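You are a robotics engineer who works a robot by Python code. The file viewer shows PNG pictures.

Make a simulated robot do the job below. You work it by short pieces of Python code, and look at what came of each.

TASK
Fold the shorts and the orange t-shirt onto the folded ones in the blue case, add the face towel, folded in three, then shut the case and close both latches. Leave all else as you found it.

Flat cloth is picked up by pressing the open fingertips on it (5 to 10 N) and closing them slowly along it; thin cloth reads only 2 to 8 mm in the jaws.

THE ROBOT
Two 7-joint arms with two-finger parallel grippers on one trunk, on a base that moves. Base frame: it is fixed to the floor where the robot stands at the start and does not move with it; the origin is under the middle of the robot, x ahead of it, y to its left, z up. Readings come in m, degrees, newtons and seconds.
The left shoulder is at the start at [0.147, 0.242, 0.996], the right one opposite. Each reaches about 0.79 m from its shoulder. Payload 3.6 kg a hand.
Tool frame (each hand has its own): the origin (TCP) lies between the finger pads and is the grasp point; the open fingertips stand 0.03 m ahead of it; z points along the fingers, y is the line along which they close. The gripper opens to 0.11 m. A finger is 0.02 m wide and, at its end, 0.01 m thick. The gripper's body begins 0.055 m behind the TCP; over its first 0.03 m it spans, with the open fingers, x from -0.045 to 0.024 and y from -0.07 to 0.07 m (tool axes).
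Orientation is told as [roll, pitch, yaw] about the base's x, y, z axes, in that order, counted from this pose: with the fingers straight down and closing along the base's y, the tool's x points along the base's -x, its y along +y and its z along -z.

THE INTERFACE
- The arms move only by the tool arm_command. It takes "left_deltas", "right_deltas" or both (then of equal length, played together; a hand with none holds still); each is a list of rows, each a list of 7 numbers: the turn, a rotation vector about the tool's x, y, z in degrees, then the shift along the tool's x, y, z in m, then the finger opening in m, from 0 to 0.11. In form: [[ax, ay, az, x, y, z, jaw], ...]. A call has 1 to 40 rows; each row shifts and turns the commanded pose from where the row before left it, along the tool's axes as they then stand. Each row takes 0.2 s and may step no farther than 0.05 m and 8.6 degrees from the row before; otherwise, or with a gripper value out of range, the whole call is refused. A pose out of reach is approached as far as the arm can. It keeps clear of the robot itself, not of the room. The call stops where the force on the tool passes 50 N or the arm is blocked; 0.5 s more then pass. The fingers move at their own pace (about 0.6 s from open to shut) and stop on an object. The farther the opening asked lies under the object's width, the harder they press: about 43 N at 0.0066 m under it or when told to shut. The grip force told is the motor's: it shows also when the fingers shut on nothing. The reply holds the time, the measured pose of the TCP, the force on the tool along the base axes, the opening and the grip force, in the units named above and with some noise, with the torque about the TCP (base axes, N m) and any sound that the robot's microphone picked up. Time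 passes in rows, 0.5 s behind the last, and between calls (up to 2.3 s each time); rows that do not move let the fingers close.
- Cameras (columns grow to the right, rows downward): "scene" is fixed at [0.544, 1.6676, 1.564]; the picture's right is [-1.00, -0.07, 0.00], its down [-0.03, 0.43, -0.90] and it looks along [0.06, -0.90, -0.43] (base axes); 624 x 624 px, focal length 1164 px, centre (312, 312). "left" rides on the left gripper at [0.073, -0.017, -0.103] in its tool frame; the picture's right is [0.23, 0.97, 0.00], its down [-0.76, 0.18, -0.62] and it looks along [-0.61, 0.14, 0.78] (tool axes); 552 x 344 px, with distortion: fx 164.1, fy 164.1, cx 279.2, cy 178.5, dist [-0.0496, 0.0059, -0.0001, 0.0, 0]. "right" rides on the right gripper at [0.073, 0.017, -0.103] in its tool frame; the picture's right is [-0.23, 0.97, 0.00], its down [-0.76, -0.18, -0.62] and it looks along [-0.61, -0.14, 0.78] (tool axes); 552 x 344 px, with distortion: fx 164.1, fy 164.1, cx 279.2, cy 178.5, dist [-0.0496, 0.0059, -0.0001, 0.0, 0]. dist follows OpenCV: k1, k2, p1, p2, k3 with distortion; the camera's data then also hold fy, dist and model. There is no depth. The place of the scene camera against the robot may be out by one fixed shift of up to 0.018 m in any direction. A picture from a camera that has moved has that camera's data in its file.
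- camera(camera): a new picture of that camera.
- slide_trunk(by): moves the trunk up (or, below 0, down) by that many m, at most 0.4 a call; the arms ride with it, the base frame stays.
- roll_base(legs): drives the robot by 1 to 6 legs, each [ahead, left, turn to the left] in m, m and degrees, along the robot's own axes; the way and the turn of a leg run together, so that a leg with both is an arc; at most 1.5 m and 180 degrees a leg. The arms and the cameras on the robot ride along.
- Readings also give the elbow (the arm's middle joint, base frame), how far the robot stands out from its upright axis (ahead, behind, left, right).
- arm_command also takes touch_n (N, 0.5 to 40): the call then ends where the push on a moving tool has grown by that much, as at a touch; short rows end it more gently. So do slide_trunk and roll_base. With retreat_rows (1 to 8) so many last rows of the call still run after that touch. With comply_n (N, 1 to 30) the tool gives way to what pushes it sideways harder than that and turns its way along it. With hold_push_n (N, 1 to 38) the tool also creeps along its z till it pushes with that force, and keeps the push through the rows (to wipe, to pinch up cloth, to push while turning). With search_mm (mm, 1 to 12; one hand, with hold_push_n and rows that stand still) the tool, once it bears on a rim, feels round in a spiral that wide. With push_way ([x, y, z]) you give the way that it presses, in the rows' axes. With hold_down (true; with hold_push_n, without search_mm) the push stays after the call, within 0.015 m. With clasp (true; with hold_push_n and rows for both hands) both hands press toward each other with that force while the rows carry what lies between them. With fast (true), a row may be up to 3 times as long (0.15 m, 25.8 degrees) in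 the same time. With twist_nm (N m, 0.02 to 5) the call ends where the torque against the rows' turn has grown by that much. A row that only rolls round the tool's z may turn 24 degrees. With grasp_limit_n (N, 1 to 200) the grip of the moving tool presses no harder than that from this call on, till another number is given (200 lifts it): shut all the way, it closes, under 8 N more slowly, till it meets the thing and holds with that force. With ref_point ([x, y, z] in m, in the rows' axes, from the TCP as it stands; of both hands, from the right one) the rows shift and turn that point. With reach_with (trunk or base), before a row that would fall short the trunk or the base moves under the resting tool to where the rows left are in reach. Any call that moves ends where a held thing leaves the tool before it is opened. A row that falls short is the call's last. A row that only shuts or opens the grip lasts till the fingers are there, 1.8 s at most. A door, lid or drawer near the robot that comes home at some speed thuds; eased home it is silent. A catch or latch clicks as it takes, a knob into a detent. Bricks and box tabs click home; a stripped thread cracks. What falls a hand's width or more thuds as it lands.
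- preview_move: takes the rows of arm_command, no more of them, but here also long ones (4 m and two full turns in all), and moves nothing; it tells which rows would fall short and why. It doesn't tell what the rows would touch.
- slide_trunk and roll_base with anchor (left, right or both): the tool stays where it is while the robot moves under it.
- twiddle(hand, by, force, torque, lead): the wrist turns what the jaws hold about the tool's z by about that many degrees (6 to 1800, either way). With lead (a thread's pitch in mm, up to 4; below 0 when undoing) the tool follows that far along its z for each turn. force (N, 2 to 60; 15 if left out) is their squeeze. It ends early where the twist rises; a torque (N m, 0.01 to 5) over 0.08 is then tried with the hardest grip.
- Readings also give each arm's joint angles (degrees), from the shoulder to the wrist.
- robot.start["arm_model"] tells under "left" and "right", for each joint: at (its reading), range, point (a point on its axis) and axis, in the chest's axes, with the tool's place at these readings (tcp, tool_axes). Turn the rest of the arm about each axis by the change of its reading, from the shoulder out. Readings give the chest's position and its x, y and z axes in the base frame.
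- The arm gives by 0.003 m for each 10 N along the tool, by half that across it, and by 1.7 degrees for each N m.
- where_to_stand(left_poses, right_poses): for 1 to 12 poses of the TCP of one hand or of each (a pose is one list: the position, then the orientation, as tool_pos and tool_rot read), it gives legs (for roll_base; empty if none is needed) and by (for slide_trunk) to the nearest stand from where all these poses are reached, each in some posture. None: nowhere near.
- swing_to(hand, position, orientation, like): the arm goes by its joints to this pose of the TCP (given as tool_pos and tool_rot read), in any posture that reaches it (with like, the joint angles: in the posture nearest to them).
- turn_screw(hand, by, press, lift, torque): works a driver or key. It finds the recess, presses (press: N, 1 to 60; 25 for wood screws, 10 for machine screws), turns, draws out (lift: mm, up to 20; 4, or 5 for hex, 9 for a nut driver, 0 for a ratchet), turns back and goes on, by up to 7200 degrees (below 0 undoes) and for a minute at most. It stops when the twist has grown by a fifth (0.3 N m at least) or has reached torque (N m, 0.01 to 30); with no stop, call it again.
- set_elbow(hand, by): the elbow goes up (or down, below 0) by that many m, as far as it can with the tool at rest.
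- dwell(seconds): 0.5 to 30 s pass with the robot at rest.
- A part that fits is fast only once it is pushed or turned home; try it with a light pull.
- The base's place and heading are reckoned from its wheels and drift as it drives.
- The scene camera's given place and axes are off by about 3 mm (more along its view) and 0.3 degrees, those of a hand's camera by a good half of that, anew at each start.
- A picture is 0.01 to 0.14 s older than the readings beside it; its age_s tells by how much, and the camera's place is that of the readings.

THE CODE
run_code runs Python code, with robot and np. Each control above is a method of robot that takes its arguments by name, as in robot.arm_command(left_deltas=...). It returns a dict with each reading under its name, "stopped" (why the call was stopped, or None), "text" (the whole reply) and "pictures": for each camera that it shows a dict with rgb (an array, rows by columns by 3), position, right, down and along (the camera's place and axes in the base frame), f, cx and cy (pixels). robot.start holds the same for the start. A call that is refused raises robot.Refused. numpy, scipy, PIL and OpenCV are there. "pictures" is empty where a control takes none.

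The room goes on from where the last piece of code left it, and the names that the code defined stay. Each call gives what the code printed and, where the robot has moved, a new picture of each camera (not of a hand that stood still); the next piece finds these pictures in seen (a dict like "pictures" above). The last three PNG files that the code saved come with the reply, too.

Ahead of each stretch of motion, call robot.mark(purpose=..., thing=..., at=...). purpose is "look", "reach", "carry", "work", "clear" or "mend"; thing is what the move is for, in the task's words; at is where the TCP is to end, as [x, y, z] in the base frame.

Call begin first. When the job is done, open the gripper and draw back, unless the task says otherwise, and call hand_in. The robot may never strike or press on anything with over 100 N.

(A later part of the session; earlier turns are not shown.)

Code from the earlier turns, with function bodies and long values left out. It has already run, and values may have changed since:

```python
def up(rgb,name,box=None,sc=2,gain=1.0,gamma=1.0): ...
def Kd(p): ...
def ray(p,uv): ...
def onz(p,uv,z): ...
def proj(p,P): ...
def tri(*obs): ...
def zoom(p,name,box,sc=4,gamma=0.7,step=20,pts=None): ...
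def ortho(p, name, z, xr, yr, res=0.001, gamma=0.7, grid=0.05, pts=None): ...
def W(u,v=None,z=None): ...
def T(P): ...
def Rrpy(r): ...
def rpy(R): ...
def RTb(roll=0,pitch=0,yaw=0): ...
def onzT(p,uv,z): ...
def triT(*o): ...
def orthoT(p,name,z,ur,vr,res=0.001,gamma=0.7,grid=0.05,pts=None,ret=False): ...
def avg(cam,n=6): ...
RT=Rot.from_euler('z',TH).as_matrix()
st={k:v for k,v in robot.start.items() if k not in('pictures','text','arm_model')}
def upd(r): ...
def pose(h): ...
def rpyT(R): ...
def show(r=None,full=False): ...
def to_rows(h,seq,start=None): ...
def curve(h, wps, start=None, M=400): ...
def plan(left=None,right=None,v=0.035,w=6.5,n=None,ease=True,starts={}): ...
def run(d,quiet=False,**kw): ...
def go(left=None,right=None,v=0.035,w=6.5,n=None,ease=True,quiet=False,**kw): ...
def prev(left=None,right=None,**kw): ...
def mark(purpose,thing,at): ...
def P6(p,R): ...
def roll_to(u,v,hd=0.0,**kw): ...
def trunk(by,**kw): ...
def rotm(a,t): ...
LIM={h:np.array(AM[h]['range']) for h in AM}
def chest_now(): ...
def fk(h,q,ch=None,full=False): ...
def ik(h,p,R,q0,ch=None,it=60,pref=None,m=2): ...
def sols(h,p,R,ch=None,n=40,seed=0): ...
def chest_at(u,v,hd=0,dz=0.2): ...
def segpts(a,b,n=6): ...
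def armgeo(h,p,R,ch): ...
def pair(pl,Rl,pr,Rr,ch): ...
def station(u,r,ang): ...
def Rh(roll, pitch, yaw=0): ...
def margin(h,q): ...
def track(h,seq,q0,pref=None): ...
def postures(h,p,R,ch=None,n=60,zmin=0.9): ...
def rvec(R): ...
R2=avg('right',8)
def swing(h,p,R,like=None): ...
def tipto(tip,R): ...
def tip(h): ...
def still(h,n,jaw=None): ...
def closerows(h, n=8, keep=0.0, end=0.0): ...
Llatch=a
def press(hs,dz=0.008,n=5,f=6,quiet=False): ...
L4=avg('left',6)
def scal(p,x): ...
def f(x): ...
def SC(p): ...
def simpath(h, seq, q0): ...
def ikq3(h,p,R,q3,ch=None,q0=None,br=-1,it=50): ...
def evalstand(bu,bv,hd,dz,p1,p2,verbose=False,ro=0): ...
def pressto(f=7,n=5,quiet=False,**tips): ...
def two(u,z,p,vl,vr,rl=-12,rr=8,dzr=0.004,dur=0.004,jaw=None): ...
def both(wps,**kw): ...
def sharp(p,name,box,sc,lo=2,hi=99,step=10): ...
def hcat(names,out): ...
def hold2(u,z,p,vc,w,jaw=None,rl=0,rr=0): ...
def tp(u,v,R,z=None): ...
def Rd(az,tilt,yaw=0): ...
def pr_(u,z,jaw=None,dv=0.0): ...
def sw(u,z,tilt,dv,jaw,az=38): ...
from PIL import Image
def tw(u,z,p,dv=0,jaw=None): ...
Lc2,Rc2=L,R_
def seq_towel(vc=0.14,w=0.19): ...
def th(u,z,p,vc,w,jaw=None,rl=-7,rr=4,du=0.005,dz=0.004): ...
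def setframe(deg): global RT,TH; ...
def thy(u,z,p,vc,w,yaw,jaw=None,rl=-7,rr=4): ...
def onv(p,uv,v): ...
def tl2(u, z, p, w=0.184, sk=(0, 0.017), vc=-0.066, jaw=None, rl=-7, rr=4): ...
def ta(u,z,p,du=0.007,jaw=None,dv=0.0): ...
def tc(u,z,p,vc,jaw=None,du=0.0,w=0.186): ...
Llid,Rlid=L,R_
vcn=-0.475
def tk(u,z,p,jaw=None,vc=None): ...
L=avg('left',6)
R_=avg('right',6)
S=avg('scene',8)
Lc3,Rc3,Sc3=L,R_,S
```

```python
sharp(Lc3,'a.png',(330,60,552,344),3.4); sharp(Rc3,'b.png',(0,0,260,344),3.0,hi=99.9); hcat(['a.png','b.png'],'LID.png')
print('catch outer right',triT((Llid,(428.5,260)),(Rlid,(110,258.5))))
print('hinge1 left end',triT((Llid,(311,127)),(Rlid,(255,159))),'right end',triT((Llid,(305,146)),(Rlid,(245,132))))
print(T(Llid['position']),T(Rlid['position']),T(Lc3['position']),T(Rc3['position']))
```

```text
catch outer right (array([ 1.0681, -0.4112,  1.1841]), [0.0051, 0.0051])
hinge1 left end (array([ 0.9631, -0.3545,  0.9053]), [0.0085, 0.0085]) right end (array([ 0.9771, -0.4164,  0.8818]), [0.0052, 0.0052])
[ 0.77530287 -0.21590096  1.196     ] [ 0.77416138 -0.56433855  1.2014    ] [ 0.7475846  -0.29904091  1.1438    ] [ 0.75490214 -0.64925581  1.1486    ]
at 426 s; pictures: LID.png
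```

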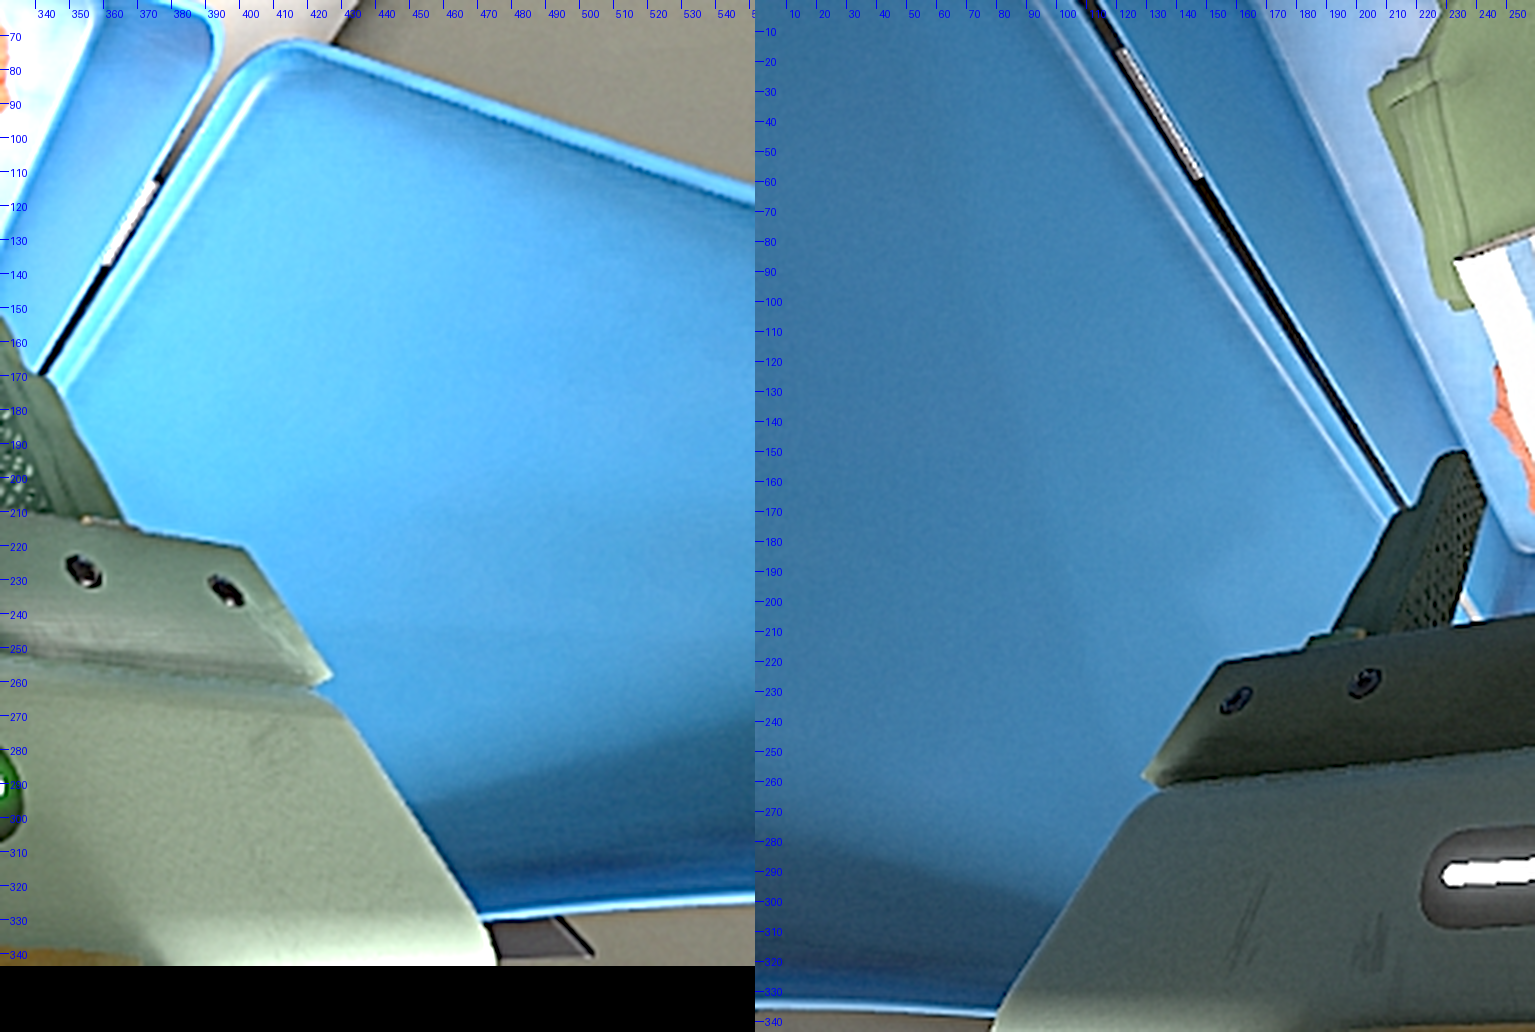

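```python
print('k1 left',triT((Llid,(311,127)),(Lc3,(375.5,113))),'k1 right',triT((Llid,(305,146)),(Lc3,(360.5,137.5)),(Rlid,(245,132))))
print('tab outer left',triT((Lc3,(504,340.5)),(Rlid,(14,223))))
def onplane(p,uv,n,d):
    a=T(p['position']); b=T(onz(p,uv,T(p['position'])[2]-0.1)); r=b-a
    t=(d-np.dot(n,a))/np.dot(n,r); return (a+t*r).round(4)
for z in (0.885,0.89):
    print(z,'k1',onzT(Lc3,(375.5,113),z),onzT(Lc3,(360.5,137.5),z),onzT(Rlid,(245,132),z),'k2',onzT(Rc3,(147.5,58),z),onzT(Rc3,(122,17),z))
P=SC(Sc3)
print('tips proj',proj(P,np.array([W(tip('left')+[s,0,0]) for s in(0.04,-0.04)]+[W(tip('right')+[s,0,0]) for s in(0.04,-0.04)])).round(1))
for nm,uv,v in [('k1',(80.5,212),-0.36),('k2',(72.5,155),-0.66),('lid top inner',(11,43),-0.32),('lid bottom outer',(66,225.5),-0.31),('lid bottom inner',(80,221),-0.31),('catch',(7,27),-0.39),('tab root',(3,17),-0.50),('rim front',(269,211),-0.32),('latch end',(290,212),-0.39),('latch root',(269,208),-0.39)]:
    print(nm,onv(P,uv,v))
```

```text
k1 left (array([ 0.9667, -0.3626,  0.8848]), [0.001, 0.001]) k1 right (array([ 0.9767, -0.4163,  0.8797]), [0.0038, 0.0031, 0.0067])
tab outer left (array([ 1.0937, -0.5048,  1.1908]), [0.0034, 0.0034])
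0.885 k1 [ 0.9675 -0.3633  0.885 ] [ 0.9682 -0.4126  0.885 ] [ 0.9812 -0.4167  0.885 ] k2 [ 0.9827 -0.6717  0.885 ] [ 0.9833 -0.7193  0.885 ]
0.89 k1 [ 0.9633 -0.362   0.89  ] [ 0.9639 -0.4104  0.89  ] [ 0.978  -0.4191  0.89  ] k2 [ 0.9784 -0.6713  0.89  ] [ 0.979  -0.7179  0.89  ]
tips proj [[177.7 127.2]
 [226.9 124. ]
 [160.7  94.3]
 [206.2  91.6]]
k1 [ 0.988 -0.36   0.896]
k2 [ 0.989 -0.66   0.896]
lid top inner [ 1.065 -0.32   1.181]
lid bottom outer [ 1.013 -0.31   0.894]
lid bottom inner [ 0.99 -0.31  0.9 ]
catch [ 1.071 -0.39   1.19 ]
tab root [ 1.079 -0.5    1.183]
rim front [ 0.687 -0.32   0.887]
latch end [ 0.637 -0.39   0.855]
latch root [ 0.674 -0.39   0.866]
at 426 s; pictures: none, as the robot has not moved
```

```python
Image.fromarray((np.clip(Llatch['rgb']/255,0,1)**0.7*255).astype(np.uint8)).resize((1656,1032),Image.LANCZOS).save('old.png')
S=avg('scene',16); sharp(S,'Sz.png',(225,135,310,235),12,hi=99.9)
sharp(Lc3,'a.png',(140,50,210,115),10,step=5); sharp(Rc2,'b.png',(345,100,405,155),12,hi=99.9,step=5); hcat(['a.png','b.png'],'LID.png')
```

```text
at 426 s; pictures: old.png, Sz.png, LID.png
```

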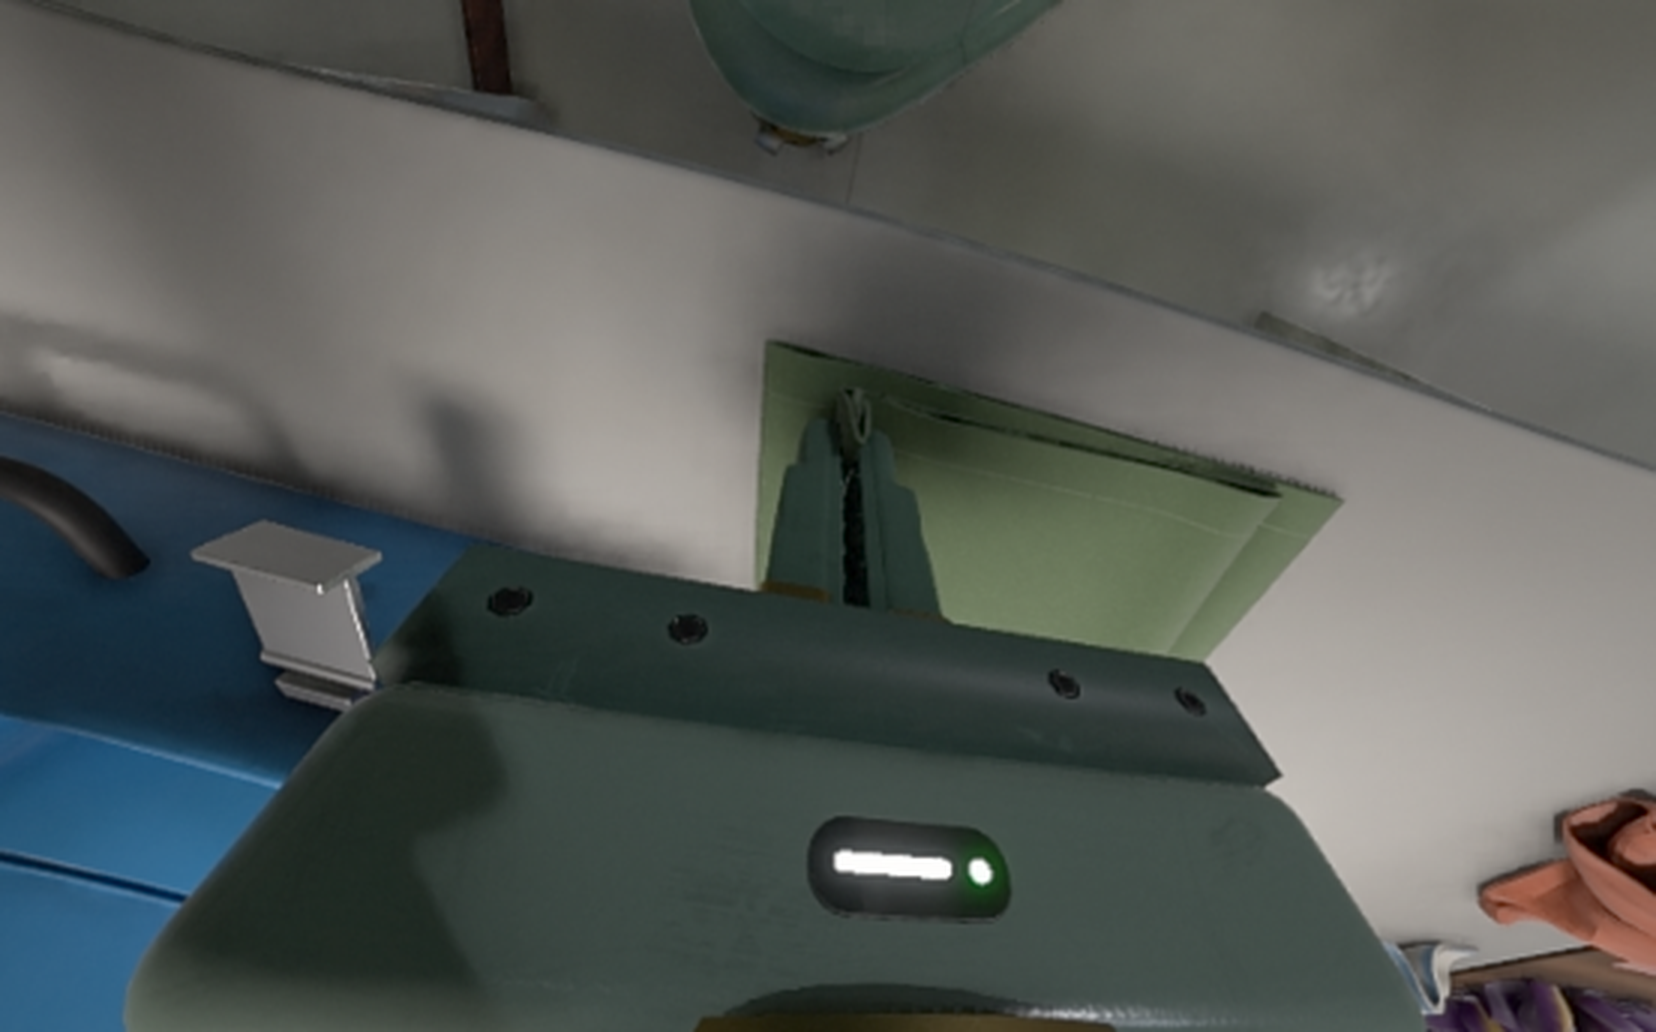

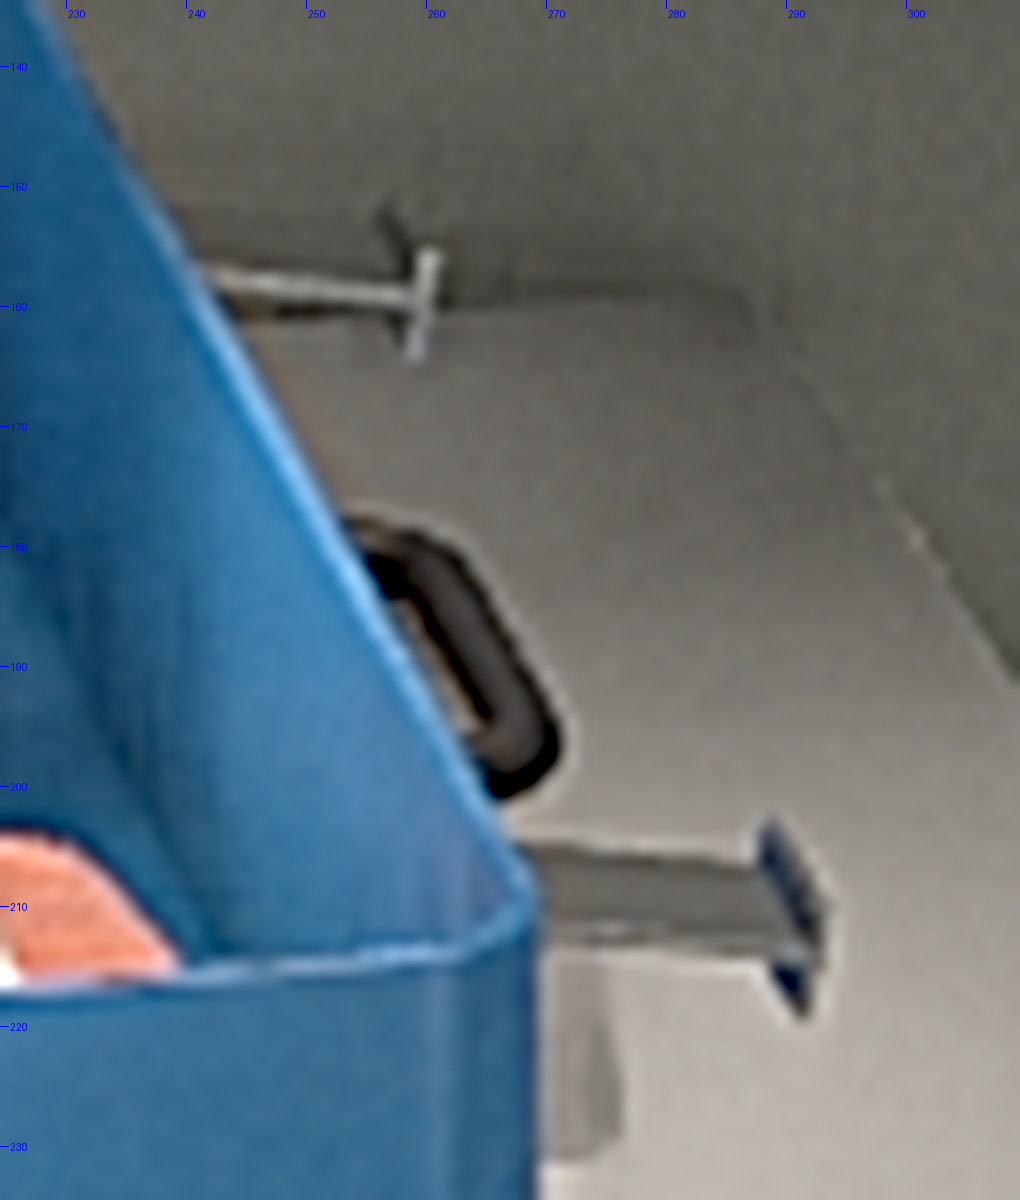

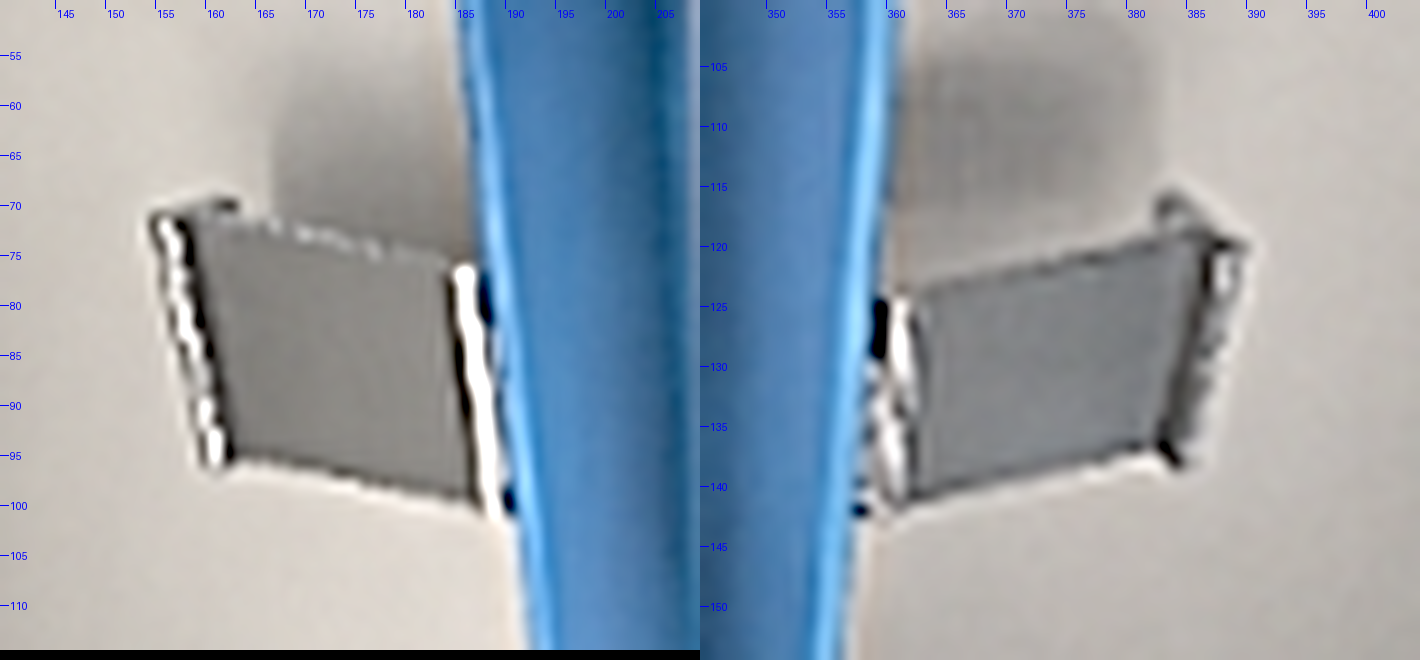

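```python
HU,HZ=0.982,0.889   # hinge in the right arm's reading
def lidpt(th,rho,n):
    a=np.radians(th); er=np.array([-np.cos(a),np.sin(a)]); en=np.array([np.sin(a),np.cos(a)])
    q=np.array([HU,HZ])+rho*er+n*en; return q
def lidpose(th,p,rho=0.316,n=0.018,d=0.008,v=-0.543,jaw=None):
    q=lidpt(th,rho,n); R=Rh(0,p,0); z=(RT.T@R)[:,2]
    return (tipto(np.array([q[0],v,q[1]])+d*z,R),R,jaw)
ths=[105,95,80,65,50,35,20,10,0]
for ps in ([-58,-58,-56,-52,-45,-36,-28,-24,-20],[-55,-52,-46,-40,-32,-24,-16,-12,-10]):
    seq=[(tipto([0.86,-0.555,1.12],Rh(0,-30,45)),Rh(0,-30,45),None),(tipto([0.97,-0.543,1.22],Rh(0,-50,10)),Rh(0,-50,10),None)]+[lidpose(t,p)[:2]+(None,) for t,p in zip(ths,ps)]
    o=simpath('right',seq,st['right_joint angles'])
    for (q,e,el),s in zip(o,seq): print(s[0].round(3),q.round(0),round(e,4),el.round(2),round(margin('right',q)))
    print()
print(LIM['right'])
```

```text
[ 0.845 -0.555  1.146] [ 89.  43. -81. 104.  92. -93.  36.] 0.0 [ 0.55 -0.76  1.28] 40
[ 0.947 -0.543  1.239] [ 91.  33. -74.  88.  74. -82.  61.] 0.0 [ 0.59 -0.72  1.29] 56
[ 1.063 -0.543  1.201] [ 87.  15. -72.  51.  59. -54.  49.] 0.0002 [ 0.63 -0.64  1.27] 38
[ 1.009 -0.543  1.214] [ 85.  26. -71.  74.  58. -66.  63.] 0.0 [ 0.6  -0.69  1.26] 49
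[ 0.927 -0.543  1.216] [ 83.  37. -71.  99.  62. -80.  77.] 0.0 [ 0.57 -0.74  1.26] 45
[ 0.847 -0.543  1.197] [ 81.  46. -71. 117.  68. -90.  88.] 0.0001 [ 0.53 -0.77  1.25] 27
[ 0.777 -0.543  1.158] [ 78.  52. -73. 130.  74. -97.  97.] 0.0 [ 0.51 -0.79  1.25] 14
[ 0.721 -0.543  1.103] [  74.   55.  -77.  136.   76. -100.  101.] 0.0001 [ 0.48 -0.8   1.24] 8
[ 0.681 -0.543  1.033] [ 66.  57. -82. 137.  71. -97. 102.] 0.0001 [ 0.47 -0.81  1.21] 7
[ 0.665 -0.543  0.982] [ 60.  56. -85. 133.  65. -93. 100.] 0.0 [ 0.46 -0.8   1.19] 11
[ 0.658 -0.543  0.928] [ 55.  53. -88. 126.  61. -87.  96.] 0.0001 [ 0.46 -0.79  1.17] 18

[ 0.845 -0.555  1.146] [ 89.  43. -81. 104.  92. -93.  36.] 0.0 [ 0.55 -0.76  1.28] 40
[ 0.947 -0.543  1.239] [ 91.  33. -74.  88.  74. -82.  61.] 0.0 [ 0.59 -0.72  1.29] 56
[ 1.063 -0.543  1.202] [ 88.  13. -71.  47.  64. -57.  46.] 0.0 [ 0.63 -0.63  1.28] 36
[ 1.01  -0.543  1.216] [ 87.  23. -71.  69.  67. -71.  59.] 0.0 [ 0.61 -0.68  1.27] 46
[ 0.929 -0.543  1.219] [ 87.  34. -71.  91.  77. -87.  73.] 0.0 [ 0.58 -0.73  1.28] 53
[ 0.851 -0.543  1.2  ] [ 87.  42. -72. 109.  86. -97.  85.] 0.0001 [ 0.55 -0.76  1.28] 35
[ 0.781 -0.543  1.161] [  85.   48.  -75.  121.   93. -103.   94.] 0.0 [ 0.53 -0.78  1.27] 23
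[ 0.725 -0.543  1.105] [  81.   52.  -79.  128.   94. -103.   99.] 0.0001 [ 0.51 -0.79  1.26] 16
[ 0.685 -0.543  1.035] [  73.   53.  -84.  129.   90. -101.   99.] 0.0001 [ 0.49 -0.8   1.23] 15
[ 0.669 -0.543  0.983] [ 67.  52. -86. 126.  85. -97.  96.] 0.0 [ 0.49 -0.79  1.2 ] 18
[ 0.662 -0.543  0.929] [ 60.  51. -88. 121.  77. -91.  93.] 0.0001 [ 0.48 -0.78  1.18] 23

[[ -66.  170.]
 [ -23.  147.]
 [-147.  147.]
 [   2.  144.]
 [-164.  164.]
 [-164.  164.]
 [-172.  172.]]
at 426 s; pictures: none, as the robot has not moved
```

```python
Rp=Rh(0,-56,0); pp=tipto([0.99,-0.543,1.235],Rp)
ps=[-57,-56,-53,-48,-41,-33,-25,-20,-17]
for q3 in (-60,-45,-30,-15):
    q0=np.array([60,20,q3,90,40,-90,60.]); 
    q,e,el=ik('right',pp,Rp,q0,None,it=120,pref=q0)
    print('q3',q3,q.round(0),round(e,4),el.round(2))
    seq=[lidpose(t,p)[:2]+(None,) for t,p in zip(ths,ps)]
    o=simpath('right',seq,q)
    print('   err',round(max(x[1] for x in o),4),'marg',[round(margin('right',x[0])) for x in o],'elb',[x[2].round(2).tolist() for x in o[::2]]); print('   ',o[-1][0].round(0),o[5][0].round(0))
```

```text
q3 -60 [ 73.  23. -45.  86.  59. -91.  60.] 0.0001 [ 0.6  -0.68  1.21]
   err 0.0002 marg [33, 41, 47, 30, 17, 9, 9, 13, 19] elb [[0.63, -0.61, 1.24], [0.58, -0.7, 1.18], [0.51, -0.75, 1.16], [0.44, -0.77, 1.12], [0.41, -0.75, 1.09]]
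    [  26.   45.  -51.  125.   66. -107.   84.] [  47.   45.  -45.  135.   85. -124.   97.]
q3 -45 [ 69.  19. -38.  86.  56. -95.  57.] 0.0001 [ 0.6  -0.66  1.19]
   err 0.0002 marg [31, 38, 45, 30, 17, 9, 9, 13, 19] elb [[0.63, -0.61, 1.23], [0.58, -0.68, 1.16], [0.51, -0.72, 1.12], [0.43, -0.74, 1.08], [0.38, -0.72, 1.05]]
    [  16.   38.  -38.  125.   65. -115.   79.] [  40.   38.  -36.  135.   87. -134.   96.]
q3 -30 [ 66.  15. -31.  86.  53. -98.  53.] 0.0001 [ 0.6  -0.64  1.18]
   err 0.0003 marg [29, 35, 40, 30, 17, 9, 9, 13, 19] elb [[0.63, -0.6, 1.22], [0.58, -0.65, 1.15], [0.52, -0.68, 1.09], [0.42, -0.69, 1.04], [0.36, -0.67, 1.02]]
    [   8.   27.  -27.  125.   63. -123.   71.] [  33.   29.  -27.  135.   89. -146.   96.]
q3 -15 [  64.   11.  -26.   86.   49. -100.   50.] 0.0001 [ 0.6  -0.62  1.17]
   err 0.0003 marg [27, 32, 36, 30, 13, 2, 7, 13, 19] elb [[0.63, -0.59, 1.22], [0.58, -0.63, 1.13], [0.52, -0.63, 1.06], [0.41, -0.62, 1.0], [0.35, -0.62, 1.0]]
    [   4.   16.  -18.  125.   58. -128.   62.] [  28.   17.  -18.  135.   93. -162.   96.]
at 426 s; pictures: none, as the robot has not moved
```

```python
mark('clear','blue case',[0.74,-0.18,1.06])
Rl=Rh(-10,-12,-90)
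r=go(left=[([0.74,-0.18,1.06],Rl,0.0)])
q0=np.array([60,20,-45,90,40,-90,60.]); qpre,e,el=ik('right',pp,Rp,q0,None,it=120,pref=q0)
qa=np.array(st['right_joint angles'])
for t in np.linspace(0,1,6):
    p,Rt,pts_,axs=fk('right',qa+(qpre-qa)*t,None,True); print((p+0.03*Rt[:,2]).round(3),pts_[3].round(2))
print(qpre.round(0))
```

```text
| left joints allow a turn about the tool's z of: [190.0, -140.0]
L [ 0.7402 -0.1802  1.0596] [ 12.1 -10.1 -90. ] F [-0.1  0.1  0.3] gap 0.0 gf 33.7 elb [0.65 0.14 1.29] q [93, 52, -101, 130, 94, -84, 25]
R [ 0.7856 -0.5693  1.0546] [-7.7 -4.  90. ] F [-0.1 -0.3  0.5] gap 0.0711 gf 0.0 elb [ 0.54 -0.77  1.25] q [81, 44, -82, 100, 108, -98, -14]
base [ 0.328 -0.292] -8.8 chest [ 0.353 -0.294  1.299] out [0.55, 0.32, 0.54, 0.51] t 428.4
[ 0.789 -0.567  1.026] [ 0.54 -0.77  1.25]
[ 0.848 -0.547  1.066] [ 0.56 -0.75  1.24]
[ 0.897 -0.531  1.112] [ 0.57 -0.73  1.23]
[ 0.937 -0.524  1.159] [ 0.58 -0.71  1.22]
[ 0.968 -0.528  1.202] [ 0.59 -0.69  1.21]
[ 0.99  -0.543  1.235] [ 0.6  -0.66  1.19]
[ 69.  19. -38.  86.  56. -95.  57.]
at 428 s; pictures: scene, left
```

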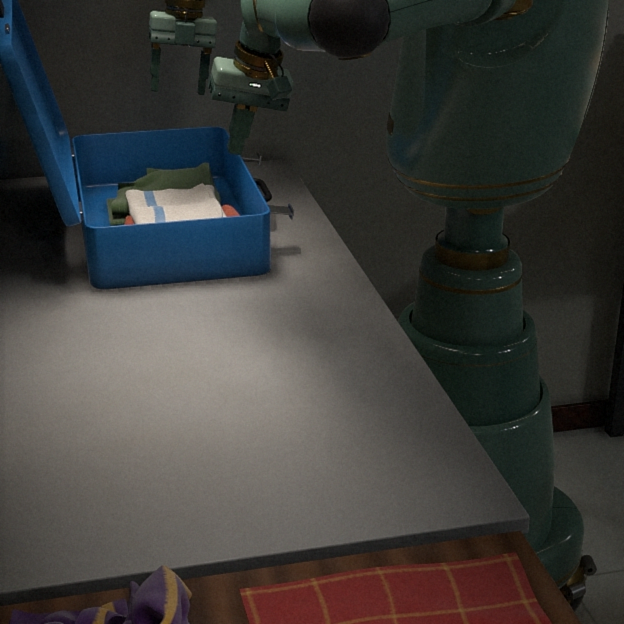

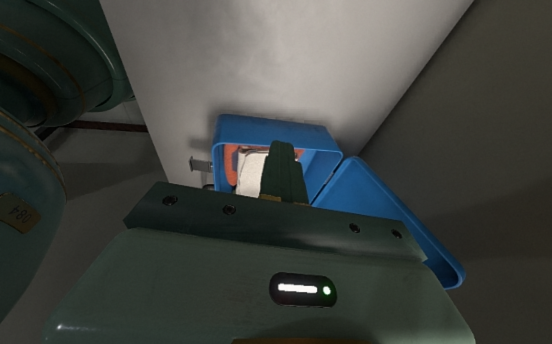

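```python
mark('reach','lid of the blue case',[1.06,-0.543,1.20])
r=swing('right',pp,Rp,like=qpre)
R_=avg('right',8); S=avg('scene',4); Rtab=R_
sharp(R_,'Rz.png',(170,50,390,200),6,hi=99.9)
zoom(R_,'Rz2.png',(170,50,390,200),6,1.0,10,pts=np.array([W([*lidpt(105,rho,n)[:1],v,lidpt(105,rho,n)[1]]) for v in(-0.505,-0.581) for rho,n in[(0.30,0),(0.30,0.015),(0.324,0.015),(0.30,0.028)]]))
```

```text
L [ 0.7399 -0.18    1.0595] [ 12.1 -10.2 -90. ] F [-0.1  0.   0.3] gap 0.0 gf 32.9 elb [0.65 0.14 1.29] q [93, 52, -100, 130, 94, -85, 25]
R [ 0.9651 -0.5427  1.2516] [  0.1 -55.9  -0.3] F [-0.2 -0.   1.3] gap 0.0711 gf 0.0 elb [ 0.59 -0.72  1.28] q [89, 32, -72, 87, 67, -77, 70]
base [ 0.328 -0.292] -8.8 chest [ 0.353 -0.294  1.298] out [0.7, 0.32, 0.54, 0.45] t 431.0
at 431 s; pictures: scene, right, Rz.png, Rz2.png
```

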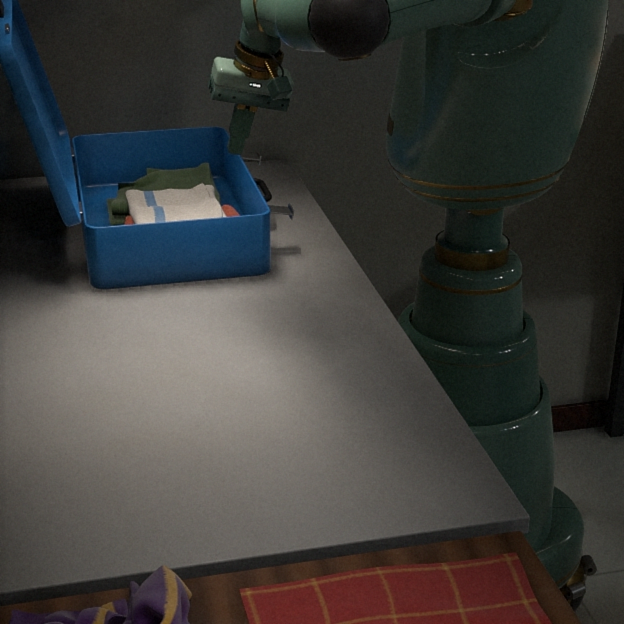

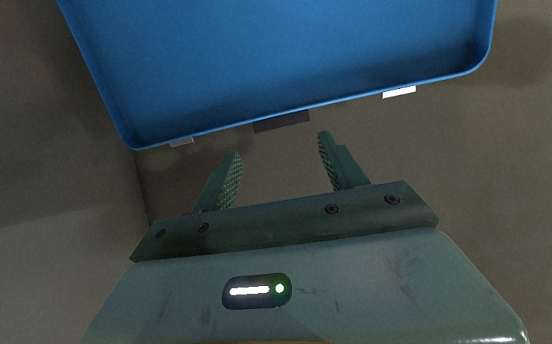

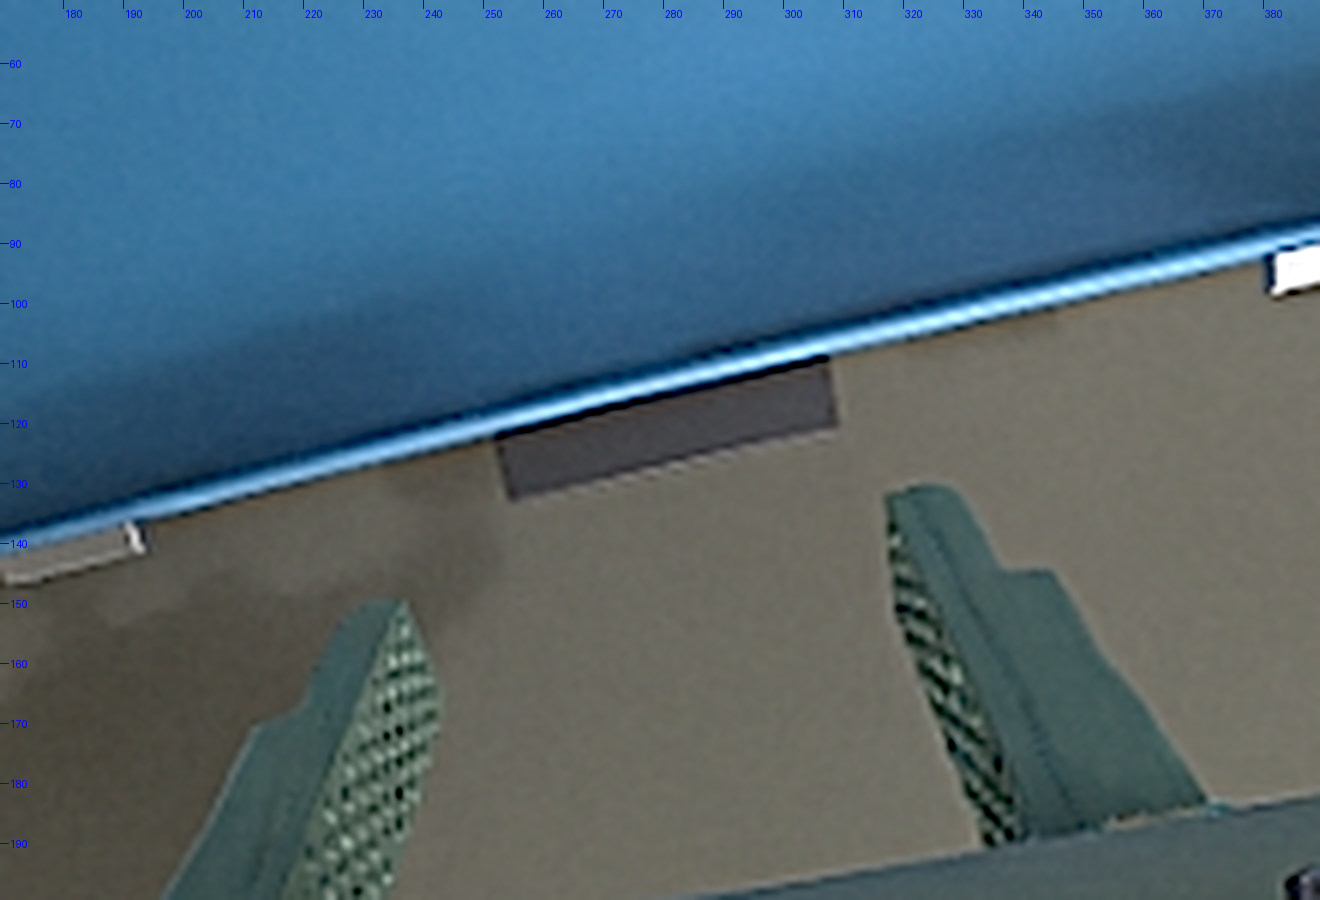

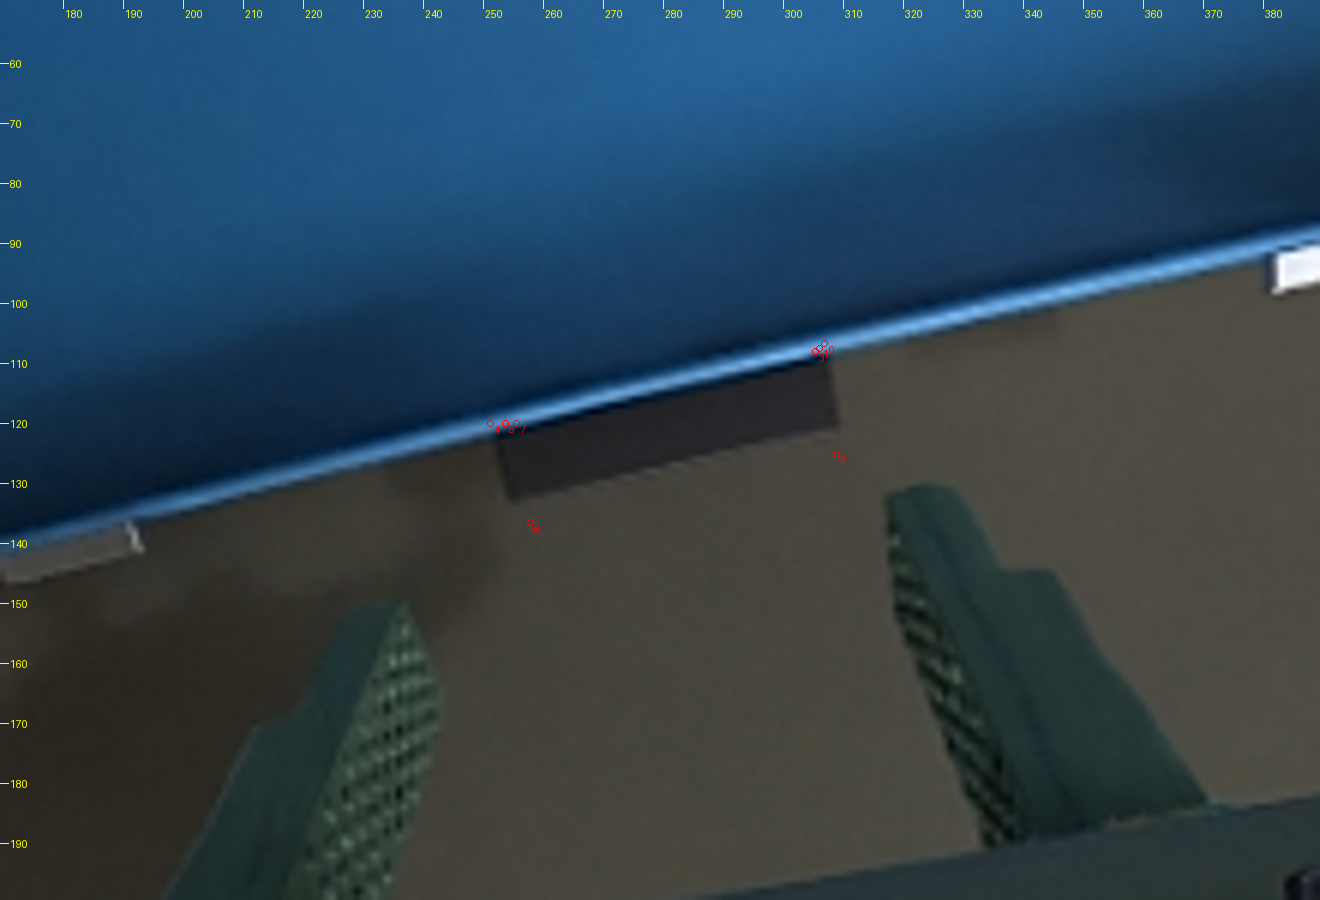

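```python
print('outer left',triT((Rtab,(309.2,120.7)),(Rlid,(14,223))),triT((Rtab,(309.2,120.7)),(Lc3,(504,340.5))))
print('catch1 outer right',triT((Rtab,(382,98.5)),(Rlid,(110,258.5))),triT((Rtab,(382,98.5)),(Llid,(428.5,260))))
a=np.radians(105); en=np.array([np.sin(a),0,np.cos(a)]); er=np.array([-np.cos(a),0,np.sin(a)]); H=np.array([HU,0,HZ])
def lidc(X): return round(float((X-H)@er),4),round(float((X-H)@en),4),round(float(X[1]),4)
for n in (0.0,0.012,0.02):
    print(n,[lidc(onplane(Rtab,uv,en,en@H+n)) for uv in [(309.2,120.7),(254.5,133),(307.5,108.7),(252,122),(382,98.5),(415.5,91),(193,141.5),(170.5,147),(495,20),(80,55)]])
sharp(S,'Sz.png',(0,0,40,60),16,hi=99.9,step=5)
sharp(Rlid,'a.png',(0,185,60,240),12,hi=99.9,step=5); sharp(Lc3,'b.png',(465,315,520,344),14,step=5); hcat(['a.png','b.png'],'LID.png')
print(T(Rtab['position']))
```

```text
outer left (array([ 1.0761, -0.5056,  1.1938]), [0.002, 0.002]) (array([ 1.0909, -0.5031,  1.1882]), [0.0013, 0.0013])
catch1 outer right (array([ 1.0582, -0.4151,  1.1895]), [0.0013, 0.0013]) (array([ 1.0669, -0.4094,  1.1829]), [0.004, 0.004])
0.0 [(0.3175, 0.0, -0.505), (0.3174, -0.0001, -0.581), (0.3024, 0.0, -0.5047), (0.3025, 0.0, -0.5806), (0.3098, 0.0, -0.4115), (0.3092, -0.0, -0.3708), (0.3089, -0.0001, -0.6743), (0.3085, 0.0, -0.7134), (0.253, 0.0, -0.2866), (0.1596, -0.0, -0.7939)]
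0.012 [(0.3179, 0.012, -0.5039), (0.3177, 0.012, -0.5839), (0.302, 0.0119, -0.5036), (0.3021, 0.012, -0.5834), (0.3098, 0.012, -0.4056), (0.3091, 0.012, -0.3627), (0.3088, 0.012, -0.682), (0.3084, 0.012, -0.7231), (0.25, 0.012, -0.2742), (0.1519, 0.012, -0.8078)]
0.02 [(0.3181, 0.02, -0.5032), (0.318, 0.02, -0.5858), (0.3017, 0.02, -0.5028), (0.3019, 0.02, -0.5853), (0.3097, 0.02, -0.4016), (0.3091, 0.02, -0.3574), (0.3087, 0.02, -0.6871), (0.3084, 0.02, -0.7296), (0.248, 0.02, -0.2659), (0.1467, 0.02, -0.8171)]
[ 0.83889174 -0.52574436  1.249     ]
at 431 s; pictures: Sz.png, LID.png
```

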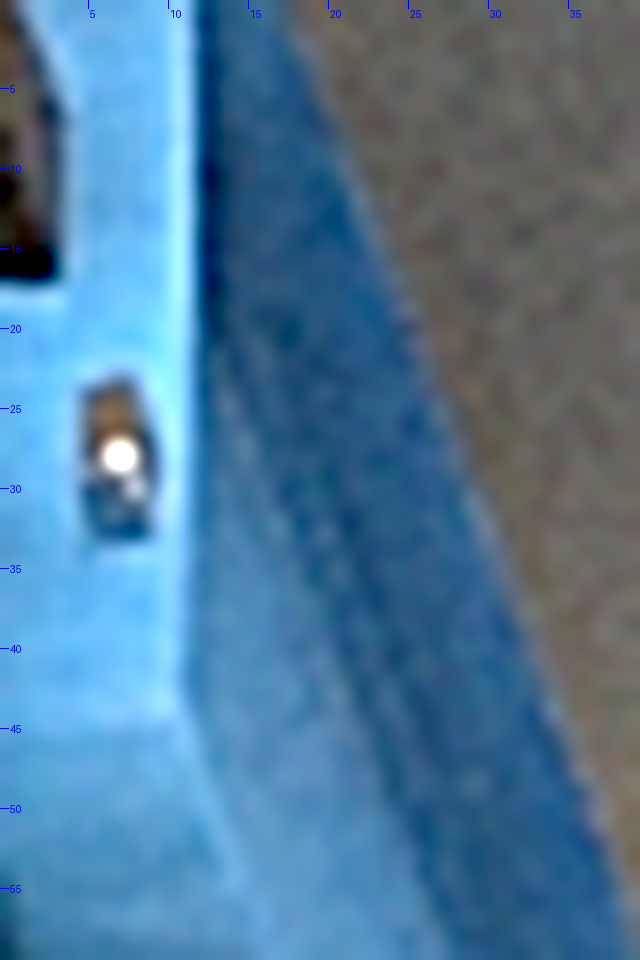

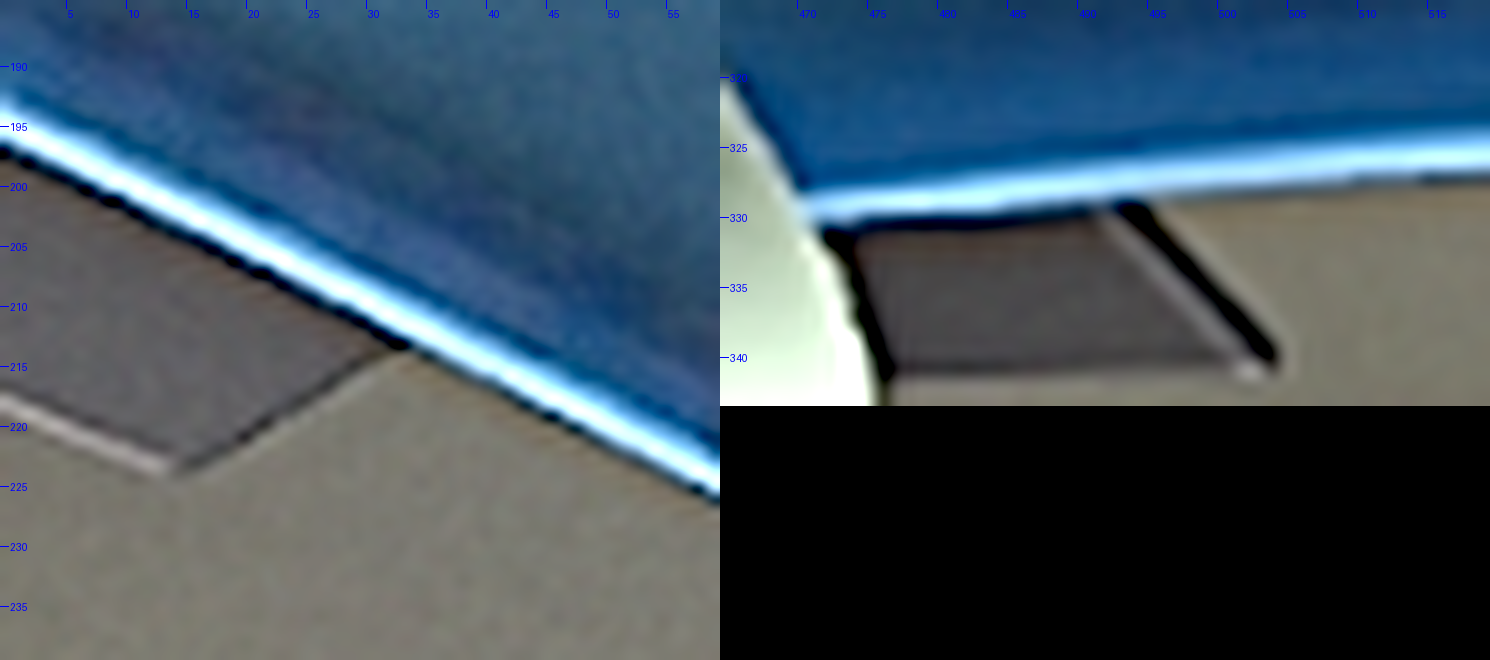

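```python
orthoT(Rc3,'a.png',0.891,(0.60,1.02),(-0.76,-0.28),0.0006,1.0,grid=0.02); orthoT(Rlid,'b.png',0.891,(0.60,1.02),(-0.76,-0.28),0.0006,1.0,grid=0.02); hcat(['a.png','b.png'],'O.png')
orthoT(Lc3,'a.png',0.887,(0.60,1.02),(-0.76,-0.28),0.0006,0.7,grid=0.02); orthoT(Llid,'b.png',0.887,(0.60,1.02),(-0.76,-0.28),0.0006,0.7,grid=0.02); hcat(['a.png','b.png'],'O2.png')
```

```text
at 431 s; pictures: O.png, O2.png
```

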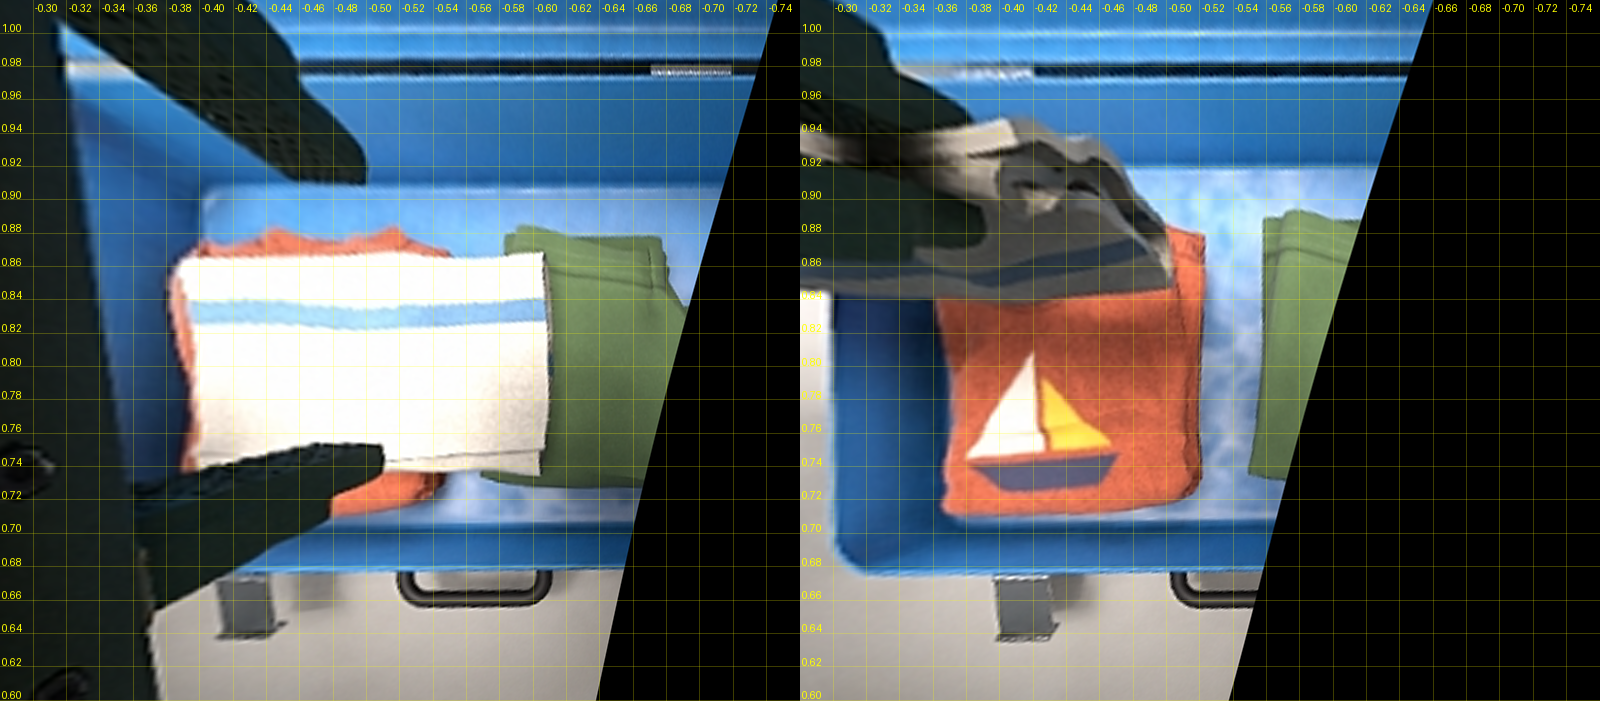

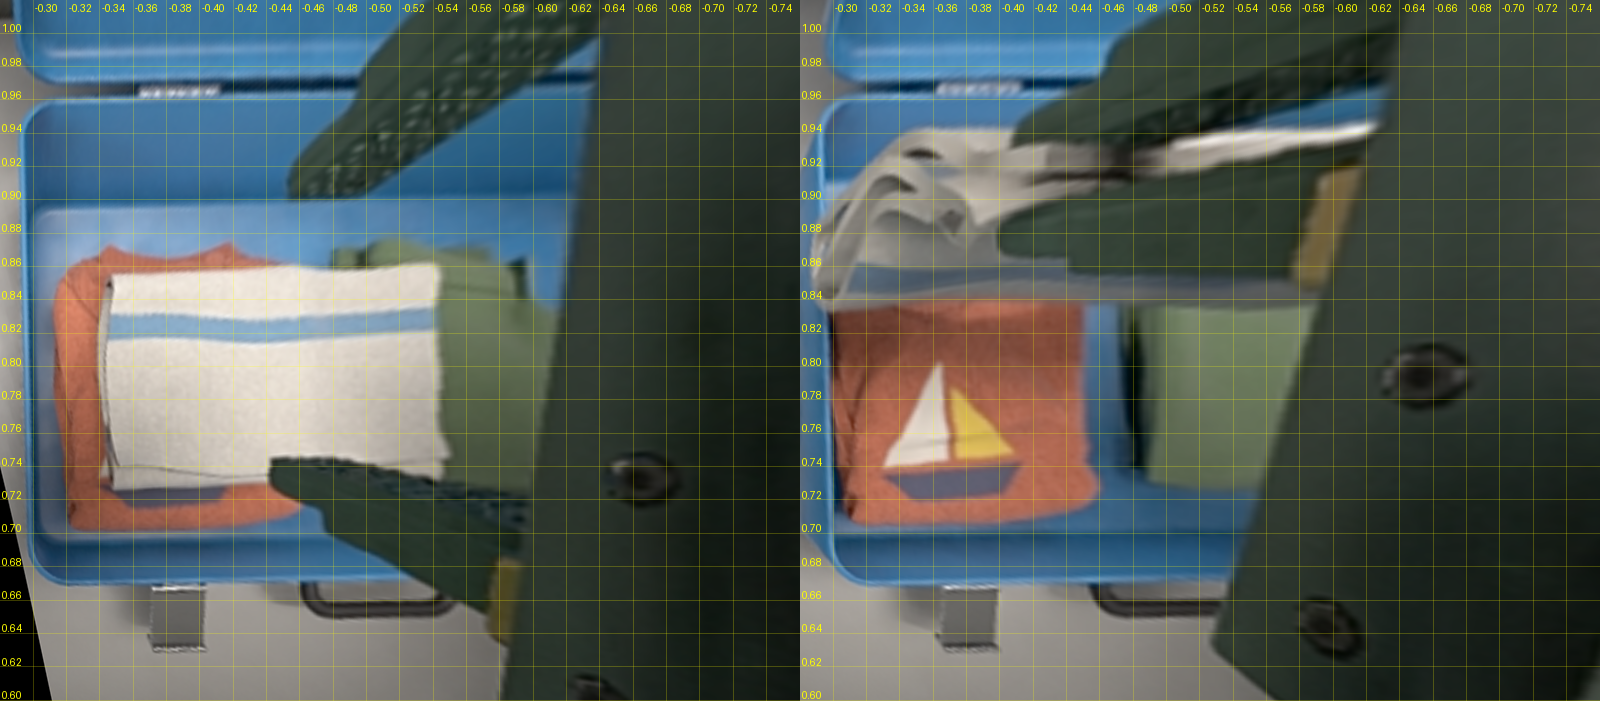

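```python
HU,HZ=0.978,0.891
r=upd(robot.set_elbow(hand='right',by=-0.09)); show(r)
g=lidpose(105.8,-57,rho=0.315,n=0.015,d=0.005,v=-0.544,jaw=0.104)
zt=(RT.T@g[1])[:,2]
r=go(right=[(g[0]-0.045*zt+[0,0,0.002],g[1],0.104),(g[0],g[1],0.104)],v=0.02)
R_=avg('right',6); sharp(R_,'Rz.png',(170,70,390,210),6,hi=99.9); S=avg('scene',6); sharp(S,'Sz.png',(0,0,100,70),10,hi=99.9,step=5)
```

```text
L [ 0.74   -0.18    1.0596] [ 12.1 -10.2 -90. ] F [-0.   0.2  0.1] gap 0.0 gf 33.9 elb [0.65 0.14 1.29] q [93, 52, -100, 130, 95, -85, 25]
R [ 0.9652 -0.5433  1.2518] [  0.  -55.9  -0. ] F [-0.1 -0.2  1.1] gap 0.0711 gf 0.1 elb [ 0.6  -0.67  1.2 ] q [71, 20, -40, 87, 57, -94, 58]
base [ 0.328 -0.292] -8.8 chest [ 0.353 -0.294  1.298] out [0.7, 0.32, 0.54, 0.4] t 432.2
  | right joints allow a turn about the tool's z of: [170.0, -230.0]
L [ 0.7396 -0.1797  1.0599] [ 12.1 -10.2 -90. ] F [-0.1  0.   0. ] gap 0.0 gf 33.0 elb [0.65 0.14 1.29] q [93, 52, -100, 130, 94, -85, 25]
R [ 1.0576 -0.5433  1.204 ] [ -0.1 -57.2   0.1] F [ 0.6 -0.1  3.8] gap 0.104 gf 0.0 elb [ 0.63 -0.61  1.23] q [77, 10, -44, 53, 46, -66, 40]
base [ 0.328 -0.292] -8.8 chest [ 0.352 -0.294  1.298] out [0.8, 0.32, 0.54, 0.35] t 434.2
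at 434 s; pictures: scene, right, Rz.png, Sz.png
```

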